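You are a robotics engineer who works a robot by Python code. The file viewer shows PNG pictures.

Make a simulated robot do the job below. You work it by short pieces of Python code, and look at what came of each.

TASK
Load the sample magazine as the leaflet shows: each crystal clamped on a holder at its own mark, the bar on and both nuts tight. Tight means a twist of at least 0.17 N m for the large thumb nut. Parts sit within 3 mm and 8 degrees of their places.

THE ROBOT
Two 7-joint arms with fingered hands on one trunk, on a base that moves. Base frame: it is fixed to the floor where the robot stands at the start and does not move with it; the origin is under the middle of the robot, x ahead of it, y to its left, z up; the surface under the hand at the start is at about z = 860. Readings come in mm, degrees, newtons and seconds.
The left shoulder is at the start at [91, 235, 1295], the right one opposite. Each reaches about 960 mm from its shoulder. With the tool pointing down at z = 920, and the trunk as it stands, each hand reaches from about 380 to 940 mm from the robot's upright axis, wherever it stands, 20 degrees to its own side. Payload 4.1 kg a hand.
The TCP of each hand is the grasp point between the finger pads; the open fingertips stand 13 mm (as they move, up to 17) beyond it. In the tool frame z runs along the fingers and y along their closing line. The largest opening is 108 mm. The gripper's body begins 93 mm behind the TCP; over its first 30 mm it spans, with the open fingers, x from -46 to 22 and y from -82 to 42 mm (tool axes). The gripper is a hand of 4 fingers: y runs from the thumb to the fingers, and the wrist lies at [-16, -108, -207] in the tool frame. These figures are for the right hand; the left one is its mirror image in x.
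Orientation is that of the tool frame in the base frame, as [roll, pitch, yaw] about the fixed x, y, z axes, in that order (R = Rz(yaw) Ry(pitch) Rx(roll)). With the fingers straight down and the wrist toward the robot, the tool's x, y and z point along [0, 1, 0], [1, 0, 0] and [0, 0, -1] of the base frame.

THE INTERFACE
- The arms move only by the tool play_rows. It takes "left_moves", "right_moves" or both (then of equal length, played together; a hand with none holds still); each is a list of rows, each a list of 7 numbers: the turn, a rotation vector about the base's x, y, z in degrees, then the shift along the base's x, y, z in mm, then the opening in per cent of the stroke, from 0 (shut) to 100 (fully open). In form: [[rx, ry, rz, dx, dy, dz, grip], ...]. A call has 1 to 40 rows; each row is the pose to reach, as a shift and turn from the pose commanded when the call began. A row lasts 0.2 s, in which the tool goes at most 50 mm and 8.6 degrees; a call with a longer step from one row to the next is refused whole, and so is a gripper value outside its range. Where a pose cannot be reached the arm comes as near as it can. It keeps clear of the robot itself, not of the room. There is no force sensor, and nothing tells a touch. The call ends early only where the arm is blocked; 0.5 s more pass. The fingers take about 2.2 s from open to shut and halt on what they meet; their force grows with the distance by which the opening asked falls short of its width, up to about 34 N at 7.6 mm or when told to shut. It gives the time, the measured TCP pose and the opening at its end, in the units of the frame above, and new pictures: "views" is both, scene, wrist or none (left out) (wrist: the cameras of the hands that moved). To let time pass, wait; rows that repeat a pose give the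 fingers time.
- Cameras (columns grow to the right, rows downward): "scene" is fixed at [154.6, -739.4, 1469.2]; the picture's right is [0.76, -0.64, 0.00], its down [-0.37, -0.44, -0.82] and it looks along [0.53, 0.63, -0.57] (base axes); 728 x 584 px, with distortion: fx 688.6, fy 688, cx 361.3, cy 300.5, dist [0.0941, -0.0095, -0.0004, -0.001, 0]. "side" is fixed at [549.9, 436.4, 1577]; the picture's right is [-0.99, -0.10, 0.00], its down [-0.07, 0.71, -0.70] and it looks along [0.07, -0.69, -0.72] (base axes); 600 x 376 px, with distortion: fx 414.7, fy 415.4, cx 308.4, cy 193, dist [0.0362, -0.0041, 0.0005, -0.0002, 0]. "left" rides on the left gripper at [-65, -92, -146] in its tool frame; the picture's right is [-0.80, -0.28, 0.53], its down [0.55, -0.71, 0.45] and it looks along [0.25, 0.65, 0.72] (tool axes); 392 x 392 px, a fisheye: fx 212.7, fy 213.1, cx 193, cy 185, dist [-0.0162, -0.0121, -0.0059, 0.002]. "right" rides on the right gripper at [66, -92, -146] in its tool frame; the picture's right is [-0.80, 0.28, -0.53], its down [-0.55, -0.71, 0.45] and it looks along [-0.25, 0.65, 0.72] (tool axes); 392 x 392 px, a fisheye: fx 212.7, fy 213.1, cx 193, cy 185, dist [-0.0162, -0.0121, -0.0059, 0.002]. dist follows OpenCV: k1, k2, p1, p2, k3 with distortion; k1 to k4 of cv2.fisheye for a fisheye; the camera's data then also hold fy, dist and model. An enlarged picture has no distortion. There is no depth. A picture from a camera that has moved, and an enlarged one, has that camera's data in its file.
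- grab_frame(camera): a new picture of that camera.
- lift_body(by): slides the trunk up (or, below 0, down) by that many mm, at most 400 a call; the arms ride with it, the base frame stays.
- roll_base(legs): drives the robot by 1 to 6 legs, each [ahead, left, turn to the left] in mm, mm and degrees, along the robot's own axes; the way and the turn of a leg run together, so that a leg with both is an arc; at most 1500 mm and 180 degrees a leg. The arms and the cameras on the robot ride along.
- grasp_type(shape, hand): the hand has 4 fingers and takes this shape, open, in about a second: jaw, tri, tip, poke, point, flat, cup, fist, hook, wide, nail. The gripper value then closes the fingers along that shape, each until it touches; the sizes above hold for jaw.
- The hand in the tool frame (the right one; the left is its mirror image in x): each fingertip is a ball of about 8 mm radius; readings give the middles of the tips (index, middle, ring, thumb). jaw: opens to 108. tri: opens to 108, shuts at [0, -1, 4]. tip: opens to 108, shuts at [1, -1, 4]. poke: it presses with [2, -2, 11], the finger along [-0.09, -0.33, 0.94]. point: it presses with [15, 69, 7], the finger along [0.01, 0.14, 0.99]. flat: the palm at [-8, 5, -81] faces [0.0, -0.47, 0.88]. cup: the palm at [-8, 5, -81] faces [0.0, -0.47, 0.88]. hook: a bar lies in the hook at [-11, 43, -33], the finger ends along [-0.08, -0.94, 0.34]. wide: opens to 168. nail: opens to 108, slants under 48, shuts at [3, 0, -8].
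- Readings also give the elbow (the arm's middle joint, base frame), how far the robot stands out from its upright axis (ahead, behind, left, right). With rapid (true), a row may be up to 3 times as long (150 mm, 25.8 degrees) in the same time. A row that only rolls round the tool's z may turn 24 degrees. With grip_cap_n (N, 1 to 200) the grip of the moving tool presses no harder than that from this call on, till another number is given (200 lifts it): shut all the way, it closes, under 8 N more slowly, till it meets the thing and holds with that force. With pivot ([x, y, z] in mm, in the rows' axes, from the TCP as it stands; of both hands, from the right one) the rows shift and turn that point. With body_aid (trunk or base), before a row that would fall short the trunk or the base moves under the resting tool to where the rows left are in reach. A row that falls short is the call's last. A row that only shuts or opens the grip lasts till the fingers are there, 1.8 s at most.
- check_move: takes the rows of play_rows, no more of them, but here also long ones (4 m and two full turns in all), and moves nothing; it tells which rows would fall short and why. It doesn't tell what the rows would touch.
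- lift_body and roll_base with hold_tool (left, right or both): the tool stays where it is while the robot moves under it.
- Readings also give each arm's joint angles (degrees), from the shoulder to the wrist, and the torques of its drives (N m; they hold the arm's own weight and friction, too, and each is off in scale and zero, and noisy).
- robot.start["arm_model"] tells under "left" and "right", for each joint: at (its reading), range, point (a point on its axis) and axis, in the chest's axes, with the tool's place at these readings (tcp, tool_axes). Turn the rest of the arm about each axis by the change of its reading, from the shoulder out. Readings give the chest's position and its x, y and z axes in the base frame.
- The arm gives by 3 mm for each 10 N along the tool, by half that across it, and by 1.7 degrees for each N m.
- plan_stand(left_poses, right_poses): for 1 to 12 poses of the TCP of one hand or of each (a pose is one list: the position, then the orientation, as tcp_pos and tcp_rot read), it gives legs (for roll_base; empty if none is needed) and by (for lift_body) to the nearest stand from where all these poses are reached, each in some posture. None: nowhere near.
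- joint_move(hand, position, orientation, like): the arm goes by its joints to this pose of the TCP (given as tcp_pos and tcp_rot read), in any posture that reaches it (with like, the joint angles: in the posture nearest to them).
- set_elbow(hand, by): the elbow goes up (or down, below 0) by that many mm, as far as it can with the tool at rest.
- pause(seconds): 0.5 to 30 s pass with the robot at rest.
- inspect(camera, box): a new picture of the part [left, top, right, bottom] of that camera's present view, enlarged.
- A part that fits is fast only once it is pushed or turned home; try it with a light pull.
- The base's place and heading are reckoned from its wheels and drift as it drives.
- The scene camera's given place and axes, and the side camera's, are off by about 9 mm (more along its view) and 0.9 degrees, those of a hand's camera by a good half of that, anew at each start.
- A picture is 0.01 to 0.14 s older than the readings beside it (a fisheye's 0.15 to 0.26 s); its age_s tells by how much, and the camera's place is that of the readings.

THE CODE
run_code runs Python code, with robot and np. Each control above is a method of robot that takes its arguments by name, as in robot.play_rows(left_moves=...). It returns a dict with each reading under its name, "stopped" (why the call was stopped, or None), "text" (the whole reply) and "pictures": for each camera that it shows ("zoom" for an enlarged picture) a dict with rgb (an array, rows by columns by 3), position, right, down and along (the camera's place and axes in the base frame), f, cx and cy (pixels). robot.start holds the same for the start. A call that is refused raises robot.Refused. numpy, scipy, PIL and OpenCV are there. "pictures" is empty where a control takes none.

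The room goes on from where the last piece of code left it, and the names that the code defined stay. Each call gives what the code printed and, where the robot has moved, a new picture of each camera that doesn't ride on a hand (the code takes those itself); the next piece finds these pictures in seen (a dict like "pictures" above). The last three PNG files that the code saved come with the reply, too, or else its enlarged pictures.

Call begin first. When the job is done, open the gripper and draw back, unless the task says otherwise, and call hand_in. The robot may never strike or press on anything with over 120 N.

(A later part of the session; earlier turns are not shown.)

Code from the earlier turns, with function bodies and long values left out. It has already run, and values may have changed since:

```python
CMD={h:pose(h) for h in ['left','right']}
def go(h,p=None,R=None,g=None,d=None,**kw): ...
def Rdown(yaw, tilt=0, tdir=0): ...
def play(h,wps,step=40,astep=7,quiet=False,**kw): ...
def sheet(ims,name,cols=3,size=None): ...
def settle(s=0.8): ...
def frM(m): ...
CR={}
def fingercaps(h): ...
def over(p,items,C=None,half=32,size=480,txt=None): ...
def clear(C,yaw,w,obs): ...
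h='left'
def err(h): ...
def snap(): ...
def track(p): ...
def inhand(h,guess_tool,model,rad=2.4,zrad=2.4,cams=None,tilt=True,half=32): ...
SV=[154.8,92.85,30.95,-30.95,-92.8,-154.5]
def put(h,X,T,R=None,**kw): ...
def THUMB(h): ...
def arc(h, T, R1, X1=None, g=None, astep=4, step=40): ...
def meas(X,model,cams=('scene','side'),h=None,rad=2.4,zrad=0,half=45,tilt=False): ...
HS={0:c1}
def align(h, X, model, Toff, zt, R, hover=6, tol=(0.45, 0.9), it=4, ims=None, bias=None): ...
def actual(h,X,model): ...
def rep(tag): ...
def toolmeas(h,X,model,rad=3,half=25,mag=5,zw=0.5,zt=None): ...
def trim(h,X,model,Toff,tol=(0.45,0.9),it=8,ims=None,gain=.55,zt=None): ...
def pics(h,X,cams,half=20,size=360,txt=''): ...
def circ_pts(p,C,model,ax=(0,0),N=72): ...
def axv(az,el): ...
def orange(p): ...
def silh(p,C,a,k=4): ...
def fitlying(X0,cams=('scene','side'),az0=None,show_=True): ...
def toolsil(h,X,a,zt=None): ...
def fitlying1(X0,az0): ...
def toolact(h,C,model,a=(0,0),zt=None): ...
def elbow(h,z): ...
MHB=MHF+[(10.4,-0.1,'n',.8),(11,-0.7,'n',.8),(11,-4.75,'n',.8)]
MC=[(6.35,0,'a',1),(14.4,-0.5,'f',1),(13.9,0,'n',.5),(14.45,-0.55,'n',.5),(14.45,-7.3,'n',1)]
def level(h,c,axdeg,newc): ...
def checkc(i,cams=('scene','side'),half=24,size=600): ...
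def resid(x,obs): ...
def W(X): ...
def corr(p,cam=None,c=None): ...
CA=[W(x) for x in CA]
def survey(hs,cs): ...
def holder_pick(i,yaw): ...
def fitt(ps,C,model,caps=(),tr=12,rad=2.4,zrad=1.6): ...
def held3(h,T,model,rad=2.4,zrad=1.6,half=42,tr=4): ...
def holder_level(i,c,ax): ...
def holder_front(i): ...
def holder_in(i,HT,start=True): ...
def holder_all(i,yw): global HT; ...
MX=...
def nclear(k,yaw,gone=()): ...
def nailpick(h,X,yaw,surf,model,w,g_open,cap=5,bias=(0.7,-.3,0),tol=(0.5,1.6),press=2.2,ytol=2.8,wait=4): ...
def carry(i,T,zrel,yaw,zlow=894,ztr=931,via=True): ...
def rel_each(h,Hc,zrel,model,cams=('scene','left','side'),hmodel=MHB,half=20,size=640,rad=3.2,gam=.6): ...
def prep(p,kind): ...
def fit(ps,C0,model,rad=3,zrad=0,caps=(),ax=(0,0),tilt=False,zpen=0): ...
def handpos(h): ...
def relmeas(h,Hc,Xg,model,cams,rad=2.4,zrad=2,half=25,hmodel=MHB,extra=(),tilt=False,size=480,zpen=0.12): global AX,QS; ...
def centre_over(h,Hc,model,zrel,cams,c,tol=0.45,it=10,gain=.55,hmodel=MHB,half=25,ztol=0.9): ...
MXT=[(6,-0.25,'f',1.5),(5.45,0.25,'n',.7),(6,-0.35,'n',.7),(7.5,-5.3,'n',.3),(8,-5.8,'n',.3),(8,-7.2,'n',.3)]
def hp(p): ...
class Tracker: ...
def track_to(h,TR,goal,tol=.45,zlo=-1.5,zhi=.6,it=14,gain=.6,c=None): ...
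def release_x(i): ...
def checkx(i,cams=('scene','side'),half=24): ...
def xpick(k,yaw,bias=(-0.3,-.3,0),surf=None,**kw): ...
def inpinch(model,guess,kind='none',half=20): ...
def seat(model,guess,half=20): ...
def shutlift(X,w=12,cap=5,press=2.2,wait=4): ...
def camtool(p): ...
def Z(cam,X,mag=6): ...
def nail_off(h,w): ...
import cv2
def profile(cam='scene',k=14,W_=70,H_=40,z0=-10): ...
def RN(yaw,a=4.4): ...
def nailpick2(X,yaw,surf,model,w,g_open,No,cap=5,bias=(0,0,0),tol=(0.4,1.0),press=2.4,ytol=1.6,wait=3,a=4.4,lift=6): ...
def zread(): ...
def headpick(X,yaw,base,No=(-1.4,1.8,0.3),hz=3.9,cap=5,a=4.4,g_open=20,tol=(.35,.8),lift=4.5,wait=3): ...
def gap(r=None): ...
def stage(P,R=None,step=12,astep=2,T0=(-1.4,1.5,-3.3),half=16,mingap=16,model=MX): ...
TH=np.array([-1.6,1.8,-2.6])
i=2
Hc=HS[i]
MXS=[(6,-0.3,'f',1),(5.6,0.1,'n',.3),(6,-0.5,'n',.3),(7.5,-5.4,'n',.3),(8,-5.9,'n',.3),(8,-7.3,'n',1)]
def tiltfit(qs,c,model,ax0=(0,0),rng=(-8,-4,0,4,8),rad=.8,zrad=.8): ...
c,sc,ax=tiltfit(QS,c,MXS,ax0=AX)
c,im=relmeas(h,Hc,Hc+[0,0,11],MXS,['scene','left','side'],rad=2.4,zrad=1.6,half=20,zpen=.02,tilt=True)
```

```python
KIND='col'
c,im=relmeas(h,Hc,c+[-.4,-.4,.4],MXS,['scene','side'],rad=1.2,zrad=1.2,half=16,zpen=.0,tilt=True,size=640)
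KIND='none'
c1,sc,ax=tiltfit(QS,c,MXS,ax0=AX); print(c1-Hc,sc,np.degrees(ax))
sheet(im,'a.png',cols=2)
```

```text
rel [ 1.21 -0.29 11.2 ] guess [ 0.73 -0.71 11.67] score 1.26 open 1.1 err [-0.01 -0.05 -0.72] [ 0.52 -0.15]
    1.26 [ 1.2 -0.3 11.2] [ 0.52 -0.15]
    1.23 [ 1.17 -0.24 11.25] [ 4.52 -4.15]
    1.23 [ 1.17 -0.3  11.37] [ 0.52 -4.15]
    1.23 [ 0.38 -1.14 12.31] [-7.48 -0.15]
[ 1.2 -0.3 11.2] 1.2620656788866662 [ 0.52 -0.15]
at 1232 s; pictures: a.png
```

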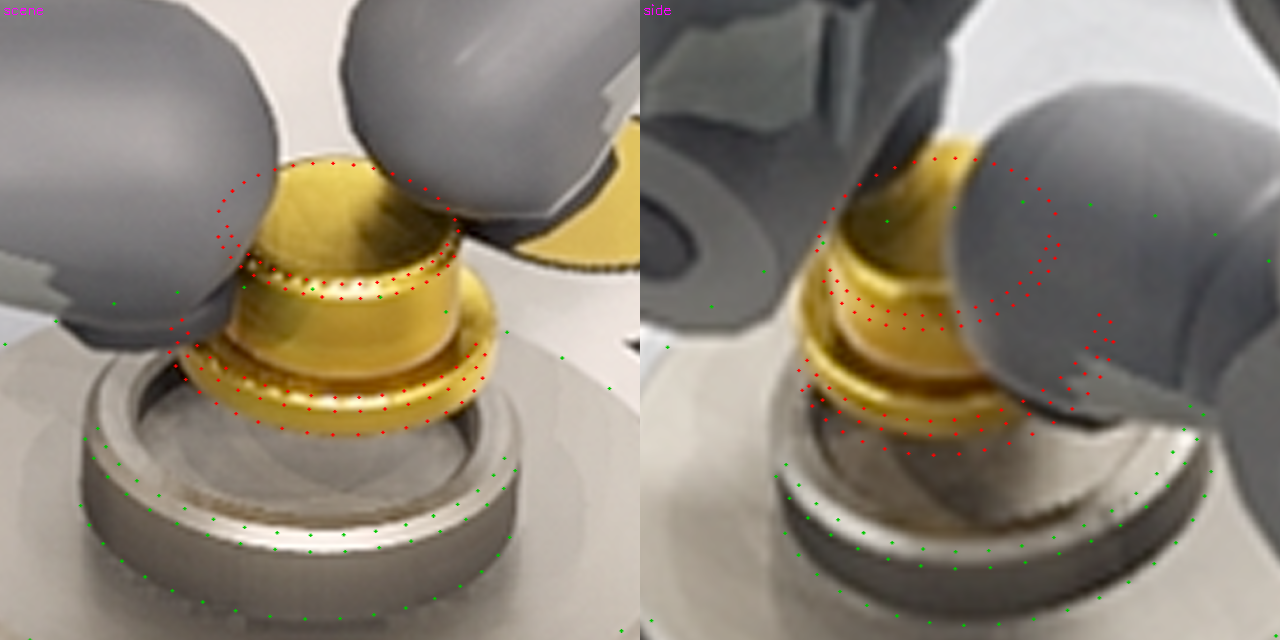

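```python
c=Hc+[1.3,-.85,11.55]
TR=Tracker(h,c,6,0.8)
c,ok=track_to(h,TR,Hc+[0,0,9.0],c=c,tol=.35,zlo=-.6)
print(ok,c-Hc,gap())
sheet([over(Z(cn,c),[(c,MXS),(Hc,MHB)],C=c-[0,0,4],half=16,size=640,txt=cn) for cn in('scene','side')],'a.png',cols=2)
```

```text
off [ 0.22 -0.43  0.07] ([0.87, 0.89], 0.05) err [ 0.17  0.14 -0.28]
  off [ 0.73  0.12 -0.11] ([0.84, 0.91], 0.06) err [0.4  0.58 0.42]
  off [-0.98 -0.23 -0.24] ([0.83, 0.89], 0.09) err [ 0.94  0.56 -1.18]
  off [ 0.92 -1.26 -0.42] ([0.84, 0.91], 0.03) err [ 1.15 -0.88 -0.93]
  off [-0.28 -0.3   0.72] ([0.9, 0.9], 0.06) err [-0.19 -1.53  0.42]
  off [-0.04 -0.08 -0.41] ([0.86, 0.88], 0.07) err [ 2.54 -1.11 -0.35]
True [-0.04 -0.08  8.59] 19.5
at 1238 s; pictures: scene, side, a.png
```

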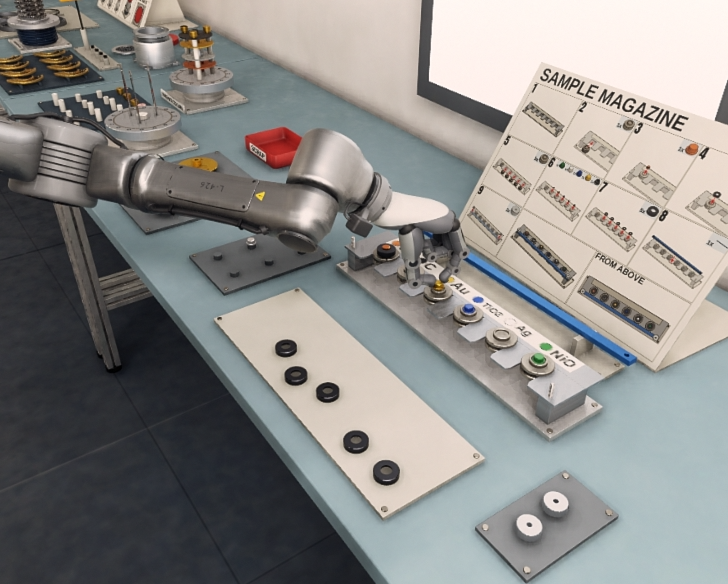

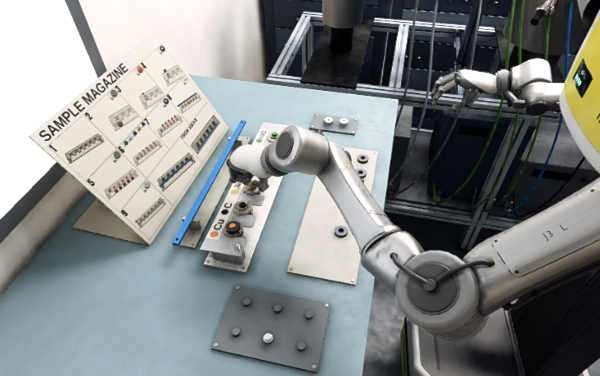

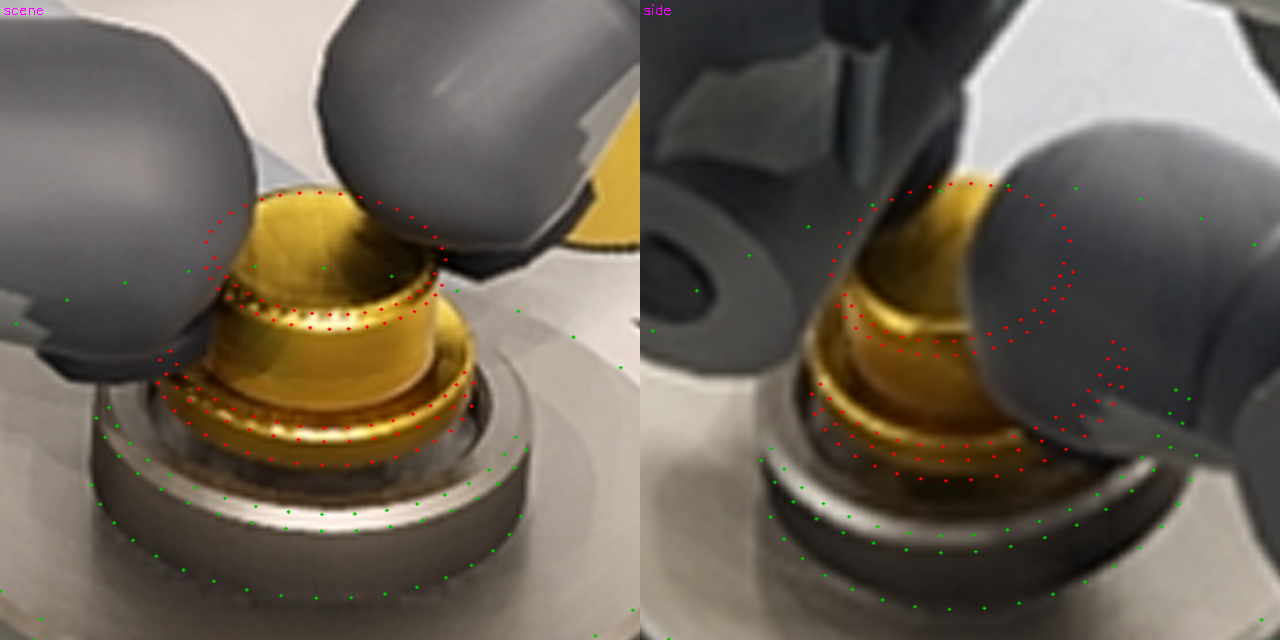

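```python
go(h,d=[0,0,-2.6],step=.9,quiet=True); settle(.5); c=TR(); print(c-Hc,TR.q,gap())
sheet([over(Z(cn,c),[],C=c-[0,0,4],half=16,size=640,txt=cn) for cn in('scene','side')],'b.png',cols=2)
if (c-Hc)[2]<6.9 and np.hypot(*(c-Hc)[:2])<1: sheet(release_x(i),'a.png')
```

```text
[-0.2  -0.16  6.16] ([0.8, 0.84], 0.1) 19.5
seen at [ 758.41 -206.83  915.26] mag [-14.65  31.7   10.06] score 1.42 
crystal rel [-0.19 -0.27  5.22] 1.35
at 1246 s; pictures: scene, side, b.png, a.png
```

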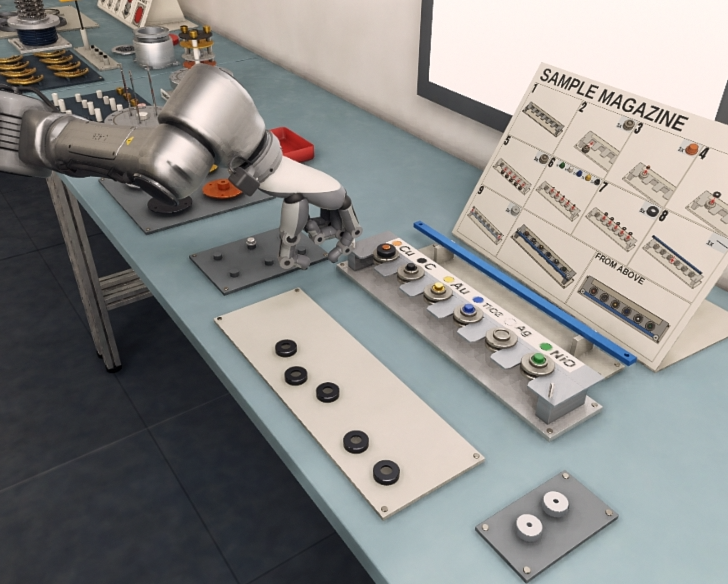

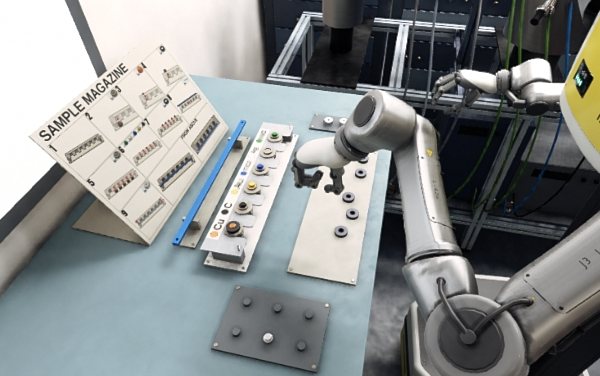

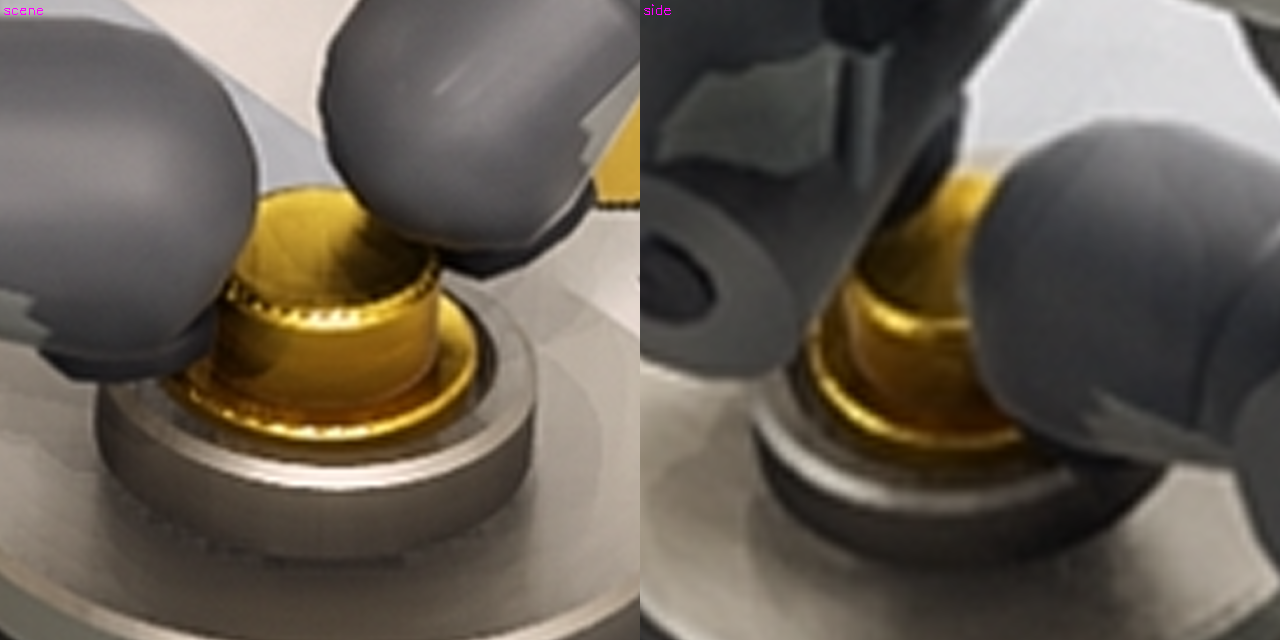

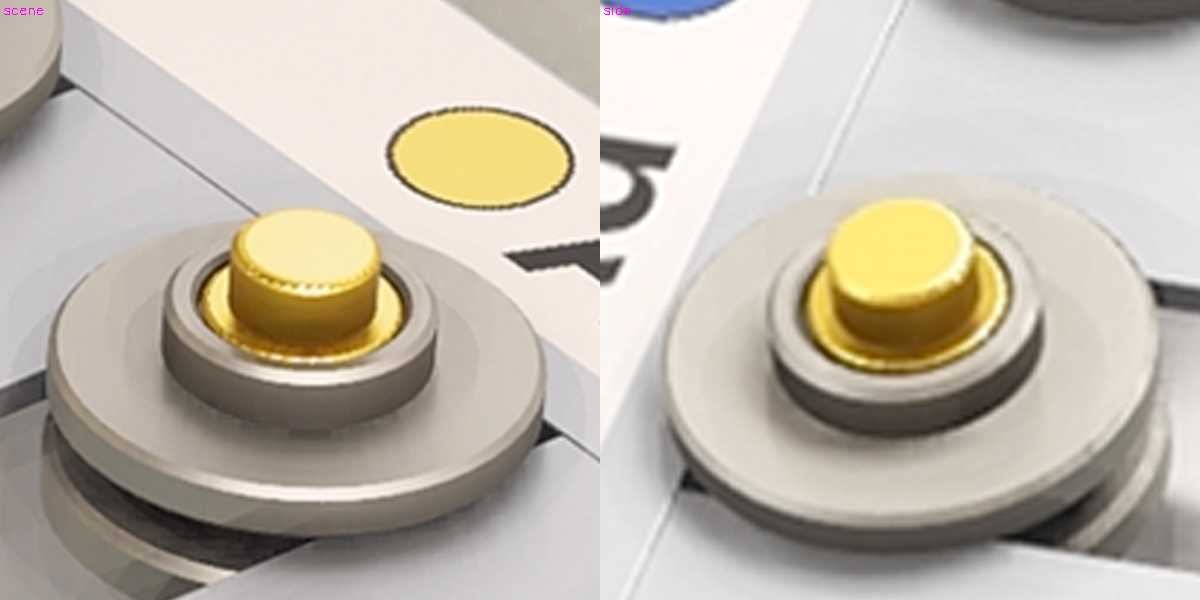

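```python
X=CR['Ag']
go(h,[X[0],X[1],960],RN(72),g=20,quiet=True); elbow(h,1190); settle(.5)
c,im=meas(X,MX,cams=('scene',),half=20,rad=3); print(c-X)
go(h,[X[0],X[1],920],step=15,quiet=True)
ims,ok=headpick(X,72,X[2]-7.95,hz=3.7,lift=4.0)
print(gap())
T,im=seat(MX,[-1.4,1.5,-3.3]); sheet(ims+[im],'a.png',cols=3)
```

```text
seen at [664.86 123.51 883.68] mag [-145.03  349.32  -21.52] score 1.39 
[-0.11  0.02  0.  ]
  trim 0 off in tool [ 1.57 -0.79] score 1.52 read err [-0.78  0.81  1.41]
  trim 1 off in tool [0.62 0.01] score 1.49 read err [-1.07 -0.28  0.46]
  off [ 0.6  -1.87] z -0.65 1.32
  off [0.36 0.42] z -0.26 1.27
  off [ 0.18 -0.05] z 0.16 1.33
 opening 1.5 1.5 1.5 [-3.9, 10.2, -7.2] [-3.0, -10.8, -8.6]
21.0
 sits in tool at [-1.63  1.46 -3.3 ] score 1.45
at 1264 s; pictures: scene, side, a.png
```

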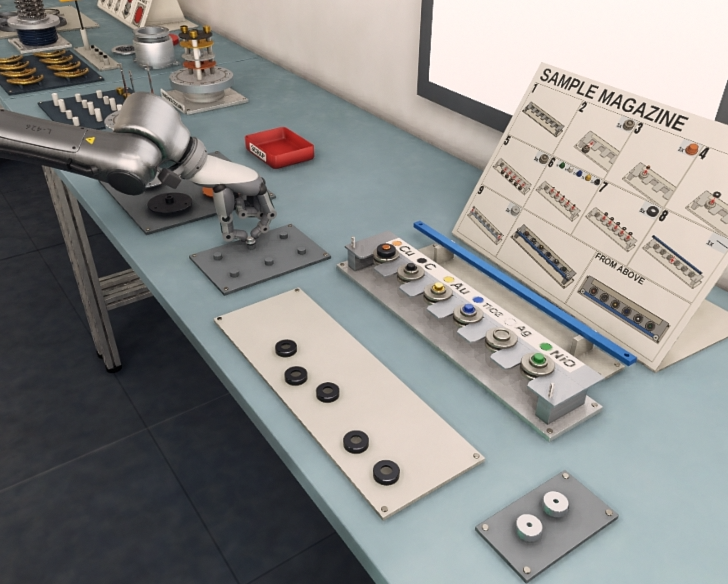

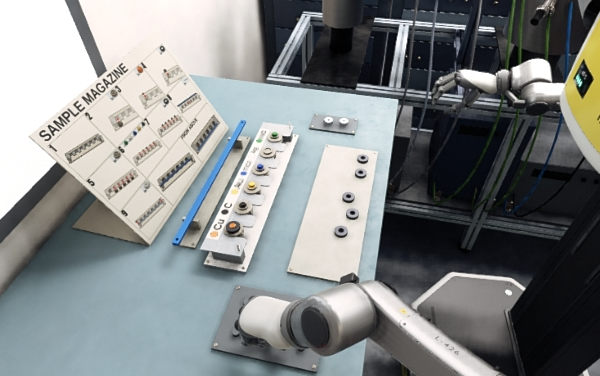

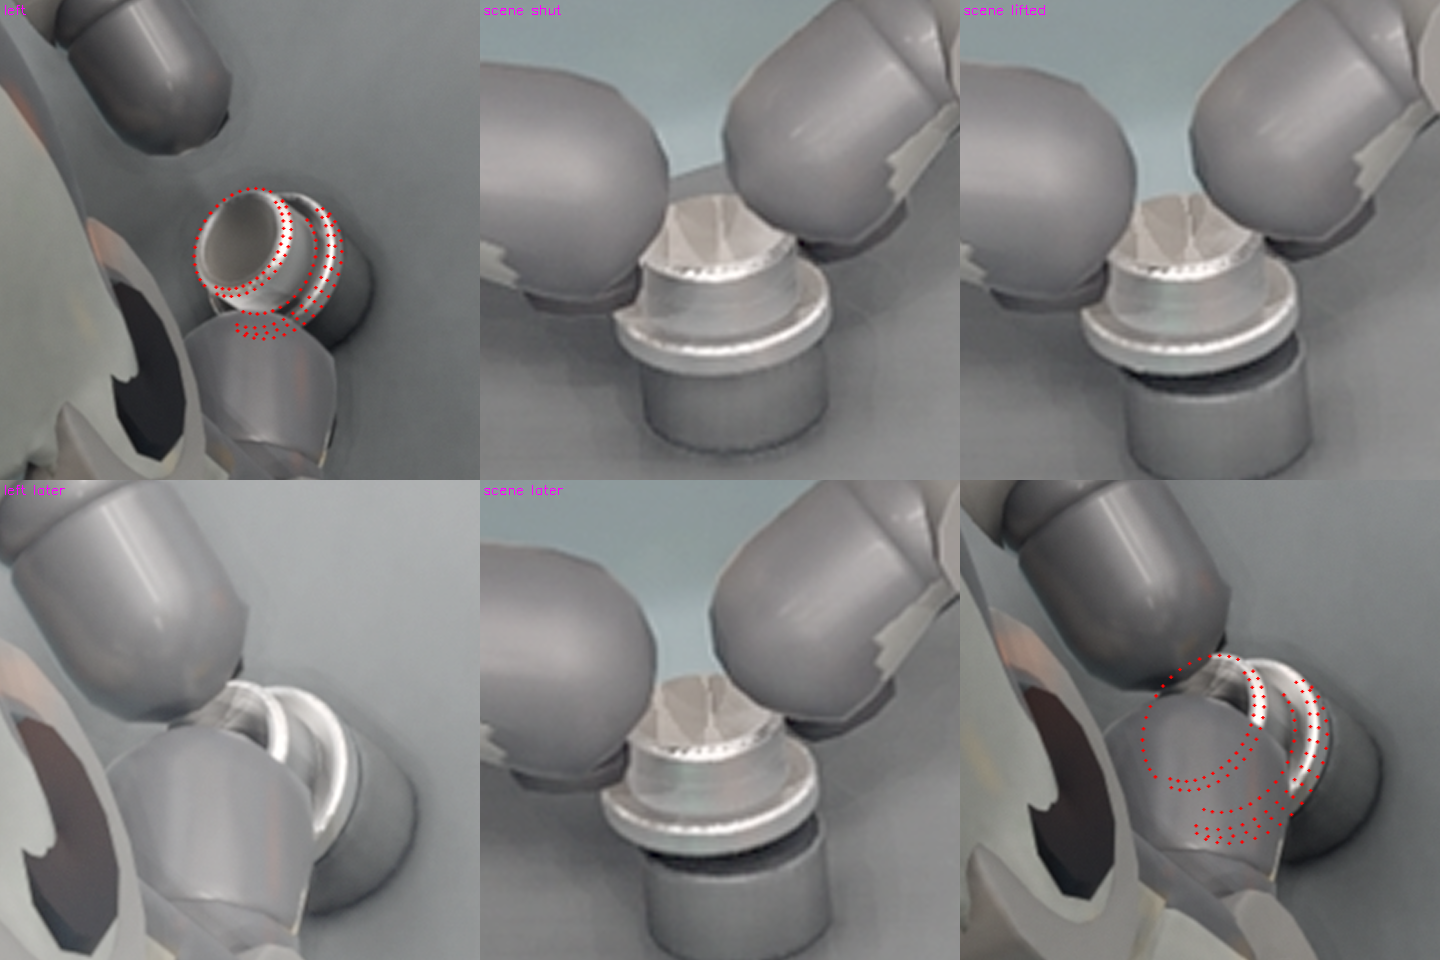

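```python
P=CMD[h][0].copy(); ims=[]
for k,d in enumerate([(0,0,2),(0,0,0),(0,0,2),(0,0,0)]):
    im=stage(P+d,step=4); settle(1.2)
ims.append(im)
ims.append(stage(P+[-25,-20,2],step=6))
ims.append(stage([628,15,884],RN(72),step=10))
ims.append(stage(np.r_[frM([-160,150,0])[:2],879],RN(72),step=10))
ims.append(stage(np.r_[frM([-157,30,0])[:2],879],RN(70),step=12))
ims.append(stage(np.r_[frM([-155,SV[4],0])[:2],879],RN(68),step=12))
sheet(ims,'b.png',cols=6,size=240)
i=4; Hc=HS[i]; R=RN(68); Ph=Hc+[0,0,12.5]-R.apply(TH)
play(h,[(np.r_[frM([-110,SV[i],0])[:2],934],R,0,8),(np.r_[Ph[:2],934],R,0,10),(Ph,R,0,3)],quiet=True); settle(.5); print(gap())
c,im=relmeas(h,Hc,Hc+[0,0,12],MXS,['scene','side'],rad=3.2,zrad=1.6,half=16,zpen=.03,tilt=True,size=640)
sheet(im,'a.png',cols=2)
```

```text
sits in tool at [-1.66  1.41 -3.31] score 1.48
   gap 21.0 1.5 1265.4
 sits in tool at [-1.67  2.14 -3.25] score 1.53
   gap 20.1 2.2 1267.8
 sits in tool at [-1.64  2.08 -3.25] score 1.42
   gap 20.1 2.8 1270.2
 sits in tool at [-1.75  1.97 -3.26] score 1.36
   gap 20.2 2.0 1272.7
 sits in tool at [-1.26  3.12 -3.18] score 1.54
   gap 20.3 2.7 1276.1
 sits in tool at [-1.31  3.   -3.18] score 1.40
   gap 20.3 2.7 1279.2
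 sits in tool at [-1.84  1.58 -3.29] score 1.37
   gap 19.7 2.1 1282.8
 sits in tool at [-1.84  1.59 -3.29] score 1.21
   gap 20.1 2.1 1286.7
 sits in tool at [-1.96  1.76 -3.28] score 1.24
   gap 19.9 2.0 1290.0
19.9
  rel [ 0.74 -0.8  13.06] guess [ 0.  0. 12.] score 1.17 open 2.6 err [ 0.82 -0.2   1.26] [ 2.17 -4.93]
at 1296 s; pictures: scene, side, b.png, a.png
```

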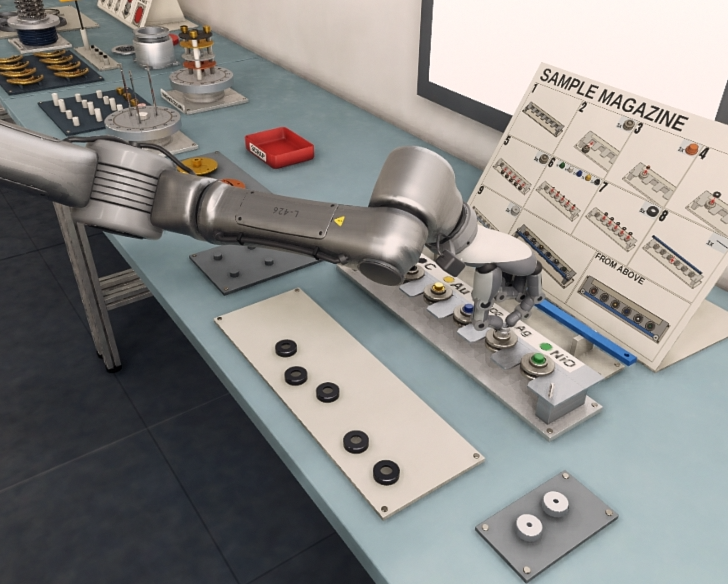

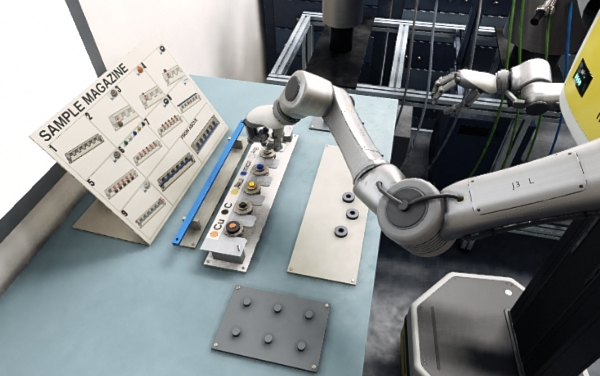

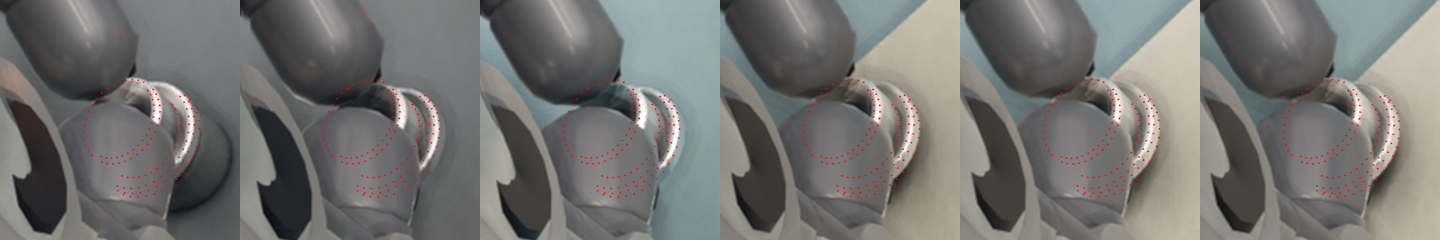

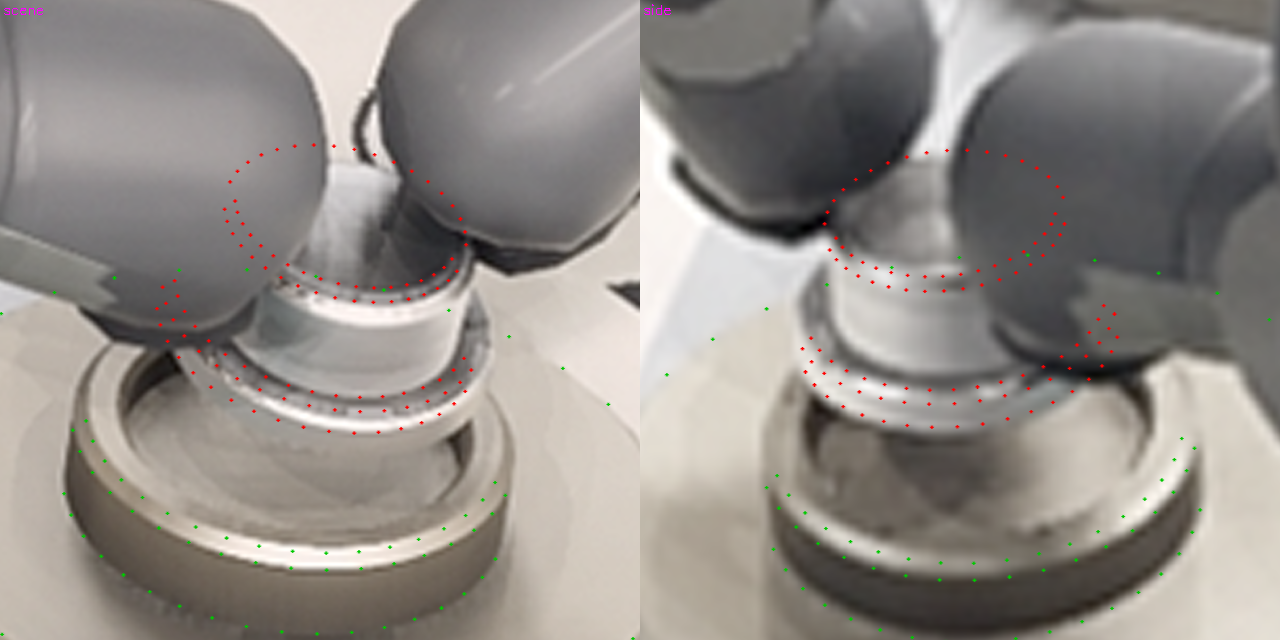

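```python
c=Hc+[.85,-1.3,12.2]
level(h,c,[3.5,-6],Hc+[0,0,10.5]); print(gap())
c,im=relmeas(h,Hc,Hc+[0,0,10.5],MXS,['scene','side'],rad=2,zrad=1.2,half=16,zpen=.1,tilt=True,size=640)
sheet(im,'a.png',cols=2)
```

```text
19.9
  rel [ 0.59  0.19 11.07] guess [ 0.   0.  10.5] score 1.22 open 2.0 err [-0.09  0.17 -0.  ] [-1.16 -1.51]
at 1298 s; pictures: scene, side, a.png
```

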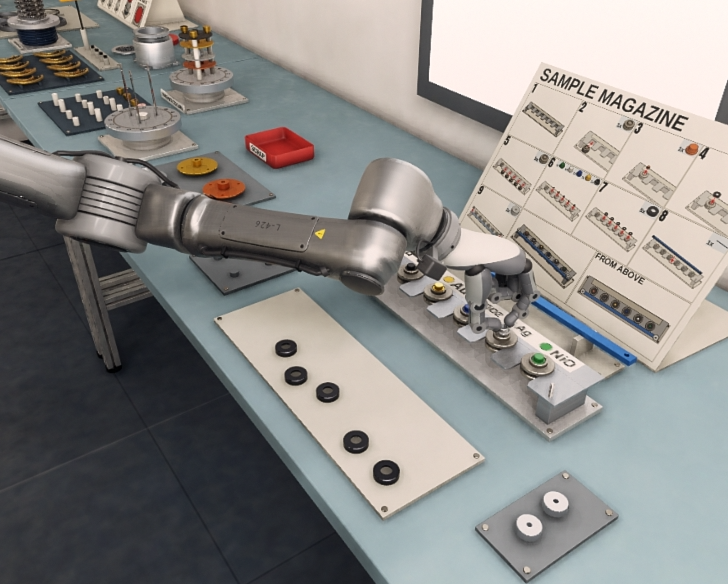

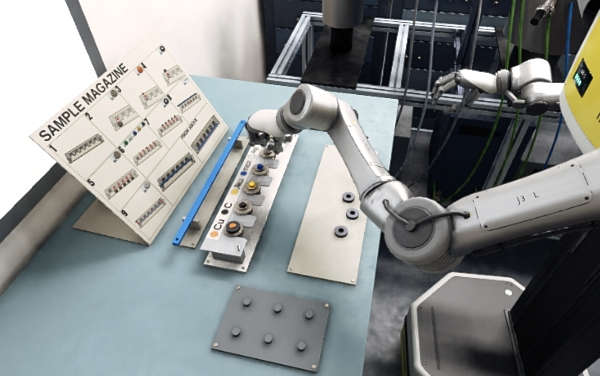

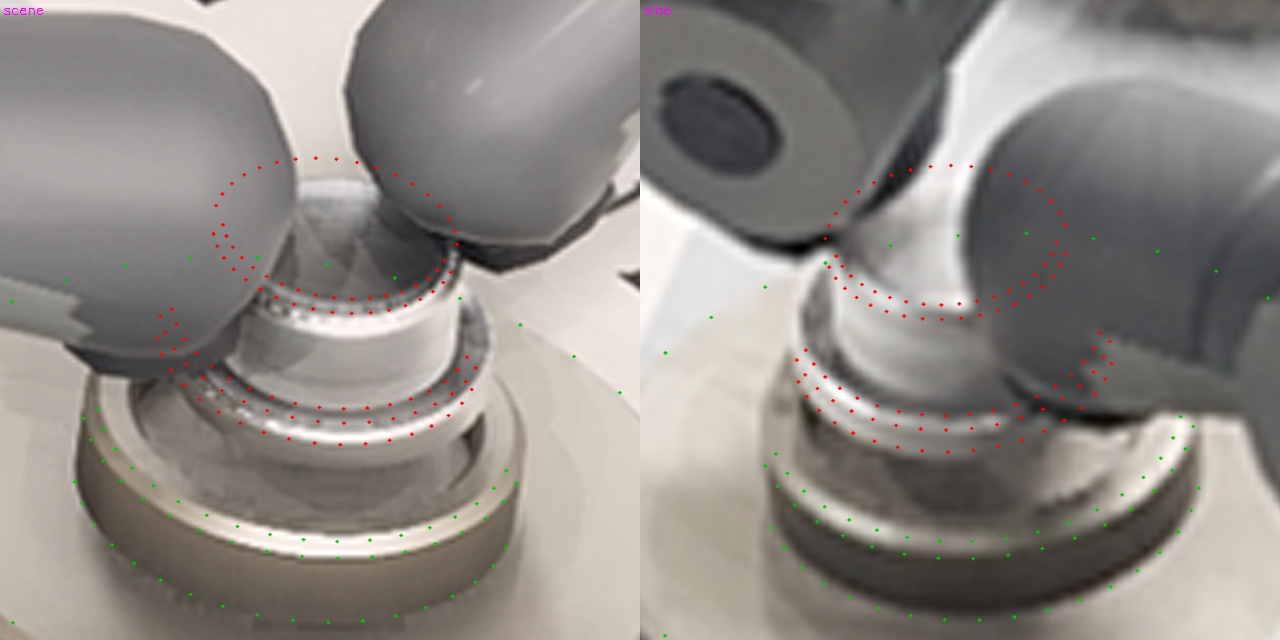

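```python
c=Hc+[.67,-.28,9.9]
TR=Tracker(h,c,6,0.8)
c,ok=track_to(h,TR,Hc+[0,0,8.8],c=c,tol=.35,zlo=-.7,gain=.5)
print(ok,c-Hc,gap())
sheet([over(Z(cn,c),[(c,MXS),(Hc,MHB)],C=c-[0,0,4],half=16,size=640,txt=cn) for cn in('scene','side')],'a.png',cols=2)
```

```text
off [ 0.11  0.03 -0.08] ([0.82, 0.91], 0.01) err [ 1.34  1.23 -0.35]
True [0.11 0.03 8.72] 19.9
at 1299 s; pictures: scene, side, a.png
```

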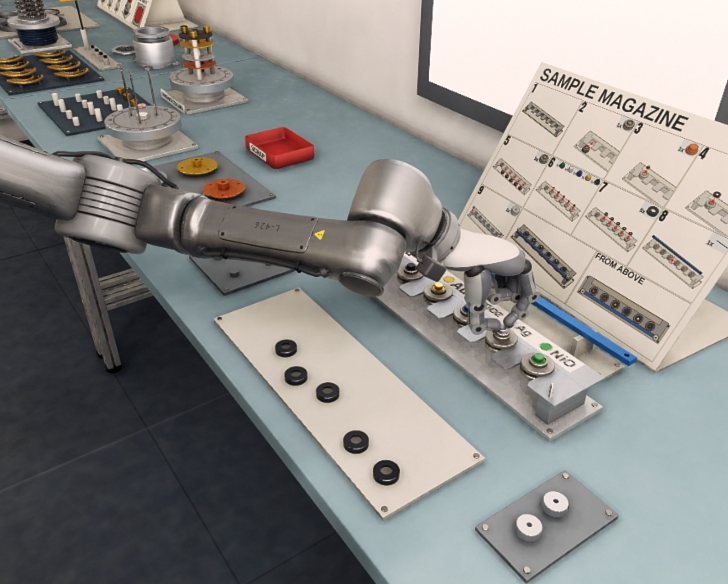

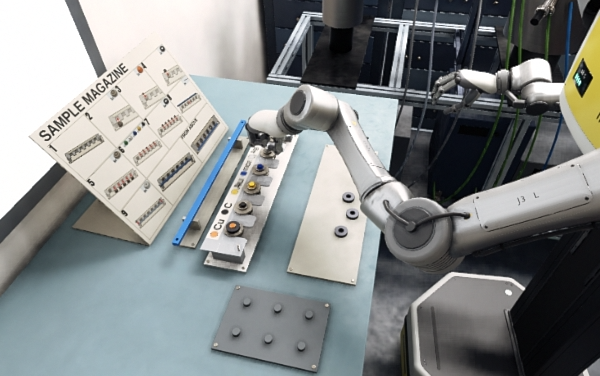

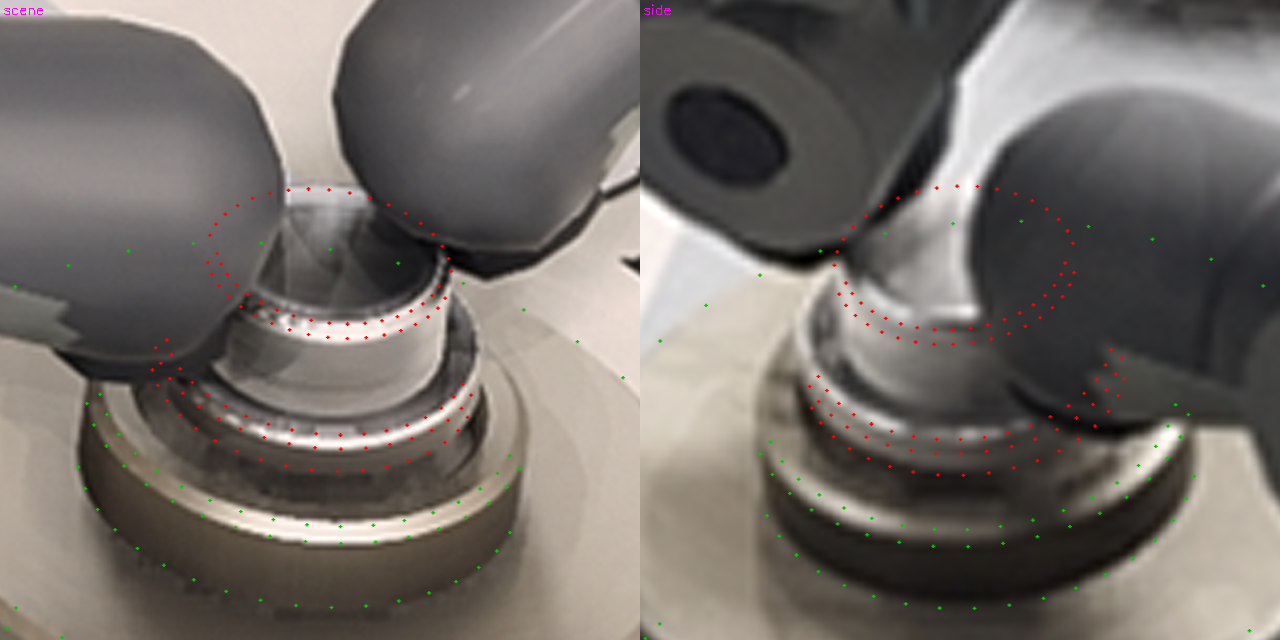

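```python
go(h,d=[0,0,-2.7],step=.9,quiet=True); settle(.5); c=TR(); print(c-Hc,TR.q,gap())
sheet([over(Z(cn,c),[],C=c-[0,0,4],half=16,size=640,txt=cn) for cn in('scene','side')],'b.png',cols=2)
if (c-Hc)[2]<6.9 and np.hypot(*(c-Hc)[:2])<1: sheet(release_x(i),'a.png')
```

```text
[-0.91 -0.53  7.34] ([0.82, 0.87], 0.08) 19.9
at 1301 s; pictures: scene, side, b.png
```

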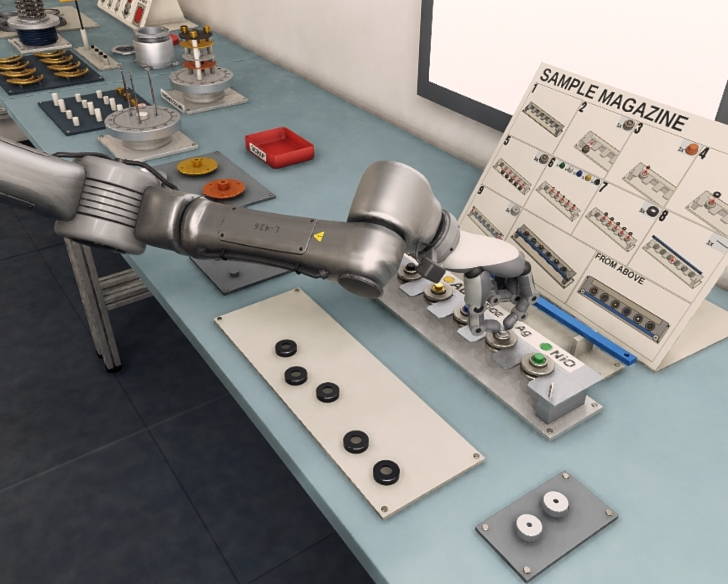

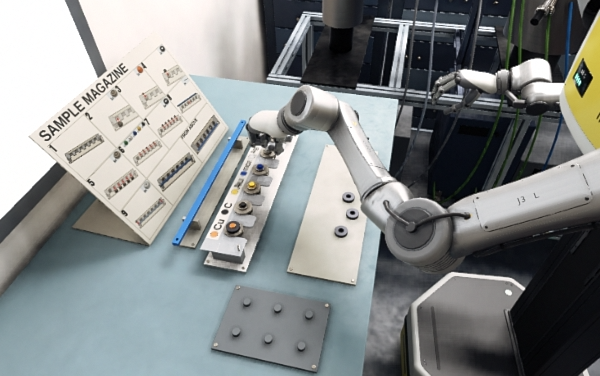

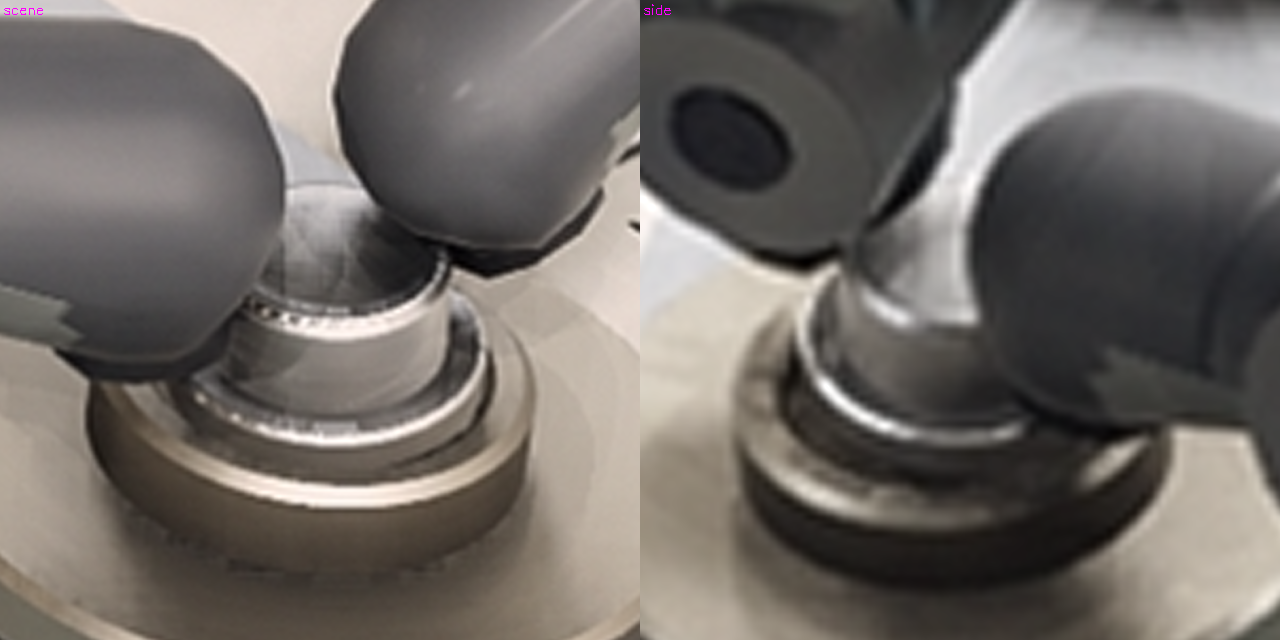

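```python
go(h,d=[.7,.5,.4],step=.9,quiet=True); settle(.5); c=TR(); print(c-Hc,TR.q,gap())
c,ok=track_to(h,TR,Hc+[0,0,6.2],c=c,tol=.55,zlo=-1.2,zhi=.4,gain=.5,it=6)
print(c-Hc,ok)
sheet([over(Z(cn,c),[],C=c-[0,0,4],half=16,size=640,txt=cn) for cn in('scene','side')],'b.png',cols=2)
```

```text
[ 0.08 -0.07  7.  ] ([0.72, 0.9], 0.0) 20.5
  off [ 0.32 -0.3   0.72] ([0.82, 0.85], 0.05) err [-1.01 -1.1   0.05]
  off [ 0.26 -0.3   0.72] ([0.82, 0.87], 0.05) err [-0.95 -1.25  0.4 ]
  off [0.67 0.22 0.1 ] ([0.77, 0.82], 0.06) err [ 0.98  0.2  -0.24]
  off [ 0.21  0.66 -0.1 ] ([0.76, 0.83], 0.06) err [ 0.91  0.71 -0.44]
  off [-0.02 -0.28 -0.42] ([0.79, 0.85], 0.0) err [ 0.12 -0.56 -1.24]
[-0.02 -0.28  5.78] True
at 1308 s; pictures: scene, side, b.png
```

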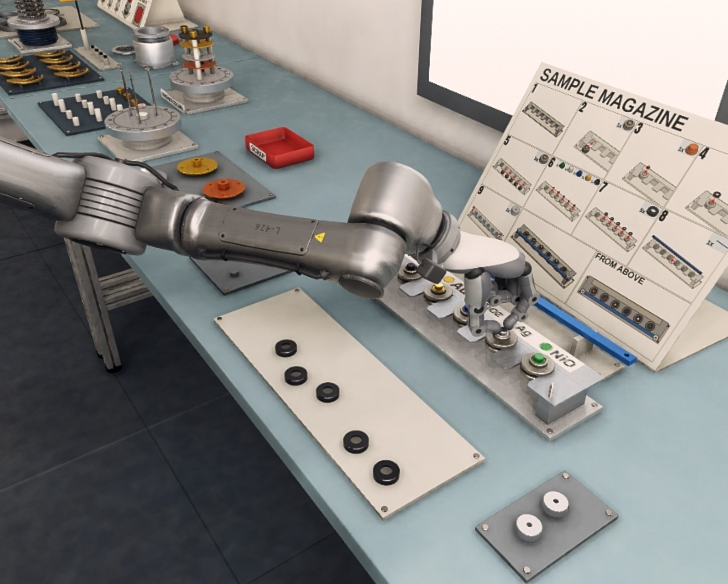

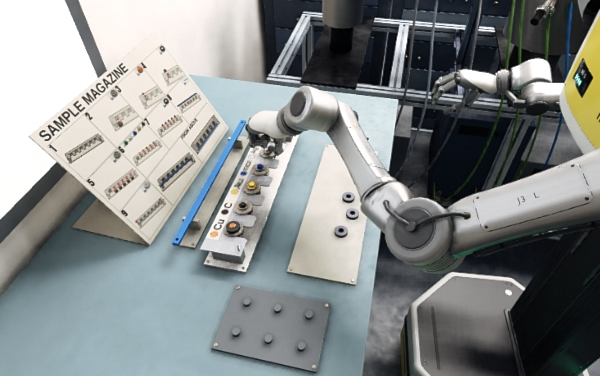

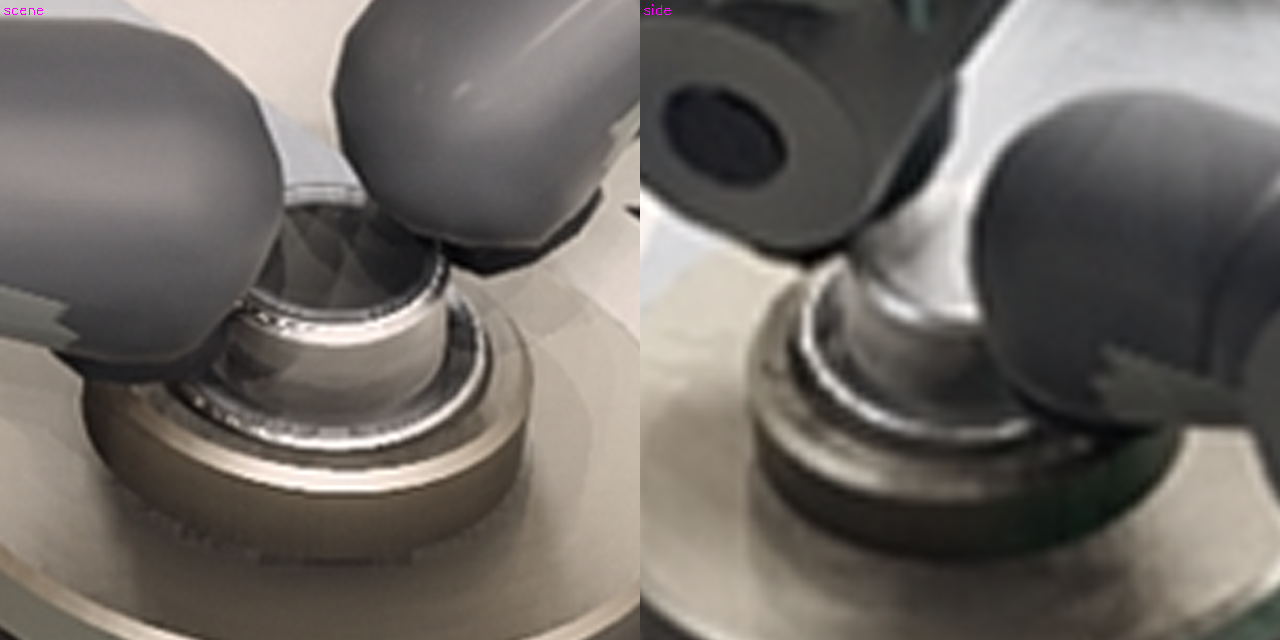

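```python
sheet(release_x(i),'a.png')
go(h,[520,150,1060],Rdown(85),quiet=True); settle(.6)
ims=[]; XC={}
for k in range(1,6):
    Hc,_=meas(HS[k],MHB,rad=1.2,zrad=.4); HS[k]=Hc
    ps=[Z(cn,Hc) for cn in('scene','side')]; c,sc=fit(ps,Hc+[0,0,5.4],MXT[:3],rad=1.6,zrad=.8); XC[k]=c-Hc; print(k,'crystal rel',c-Hc,round(sc,2))
    ims.append(over(ps[0],[],C=Hc,half=24,size=288,txt=str(k)))
for j in range(1,6):
    c,im=meas(CA[j],MC,rad=2,zrad=.4,half=24); print(j,c-CA[j]); ims.append(im[0].resize((288,288)) if hasattr(im[0],'resize') and not isinstance(im[0],np.ndarray) else cv2.resize(im[0],(288,288)))
sheet(ims,'b.png',cols=5)
```

```text
seen at [ 744.46 -330.57  915.16] mag [-14.49 -92.82   9.96] score 1.47 
crystal rel [-0.08 -0.48  5.4 ] 1.21
seen at [ 765.47 -145.49  915.45] mag [-14.6   93.45  10.25] score 1.40 
1 crystal rel [-0.39 -0.11  5.43] 1.59
seen at [ 758.41 -206.83  915.26] mag [-14.66  31.7   10.06] score 1.43 
2 crystal rel [-0.18 -0.3   5.19] 1.35
seen at [ 751.52 -268.69  915.22] mag [-14.49 -30.53  10.02] score 1.45 
3 crystal rel [-0.16 -0.09  5.41] 1.53
seen at [ 744.46 -330.57  915.16] mag [-14.5  -92.81   9.96] score 1.47 
4 crystal rel [-0.08 -0.49  5.41] 1.21
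seen at [ 737.68 -391.93  914.95] mag [ -14.27 -154.55    9.75] score 1.48 
5 crystal rel [-0.67  0.    5.57] 1.49
seen at [ 550.55 -130.55  875.45] mag [-229.82   83.94  -29.75] score 1.77 
1 [-0.09 -0.13  0.05]
seen at [ 527.73 -183.58  875.41] mag [-246.48   28.67  -29.79] score 1.81 
2 [ 0.01 -0.04  0.02]
seen at [ 538.86 -233.77  875.29] mag [-229.74  -19.94  -29.91] score 1.83 
3 [ 0.03  0.08 -0.08]
seen at [ 512.1  -318.25  875.23] mag [-246.76 -106.91  -29.97] score 1.84 
4 [-0.03 -0.01  0.04]
seen at [ 507.95 -373.05  875.23] mag [-244.67 -161.82  -29.97] score 1.84 
5 [ 0.   -0.01  0.04]
at 1318 s; pictures: scene, side, a.png, b.png
```

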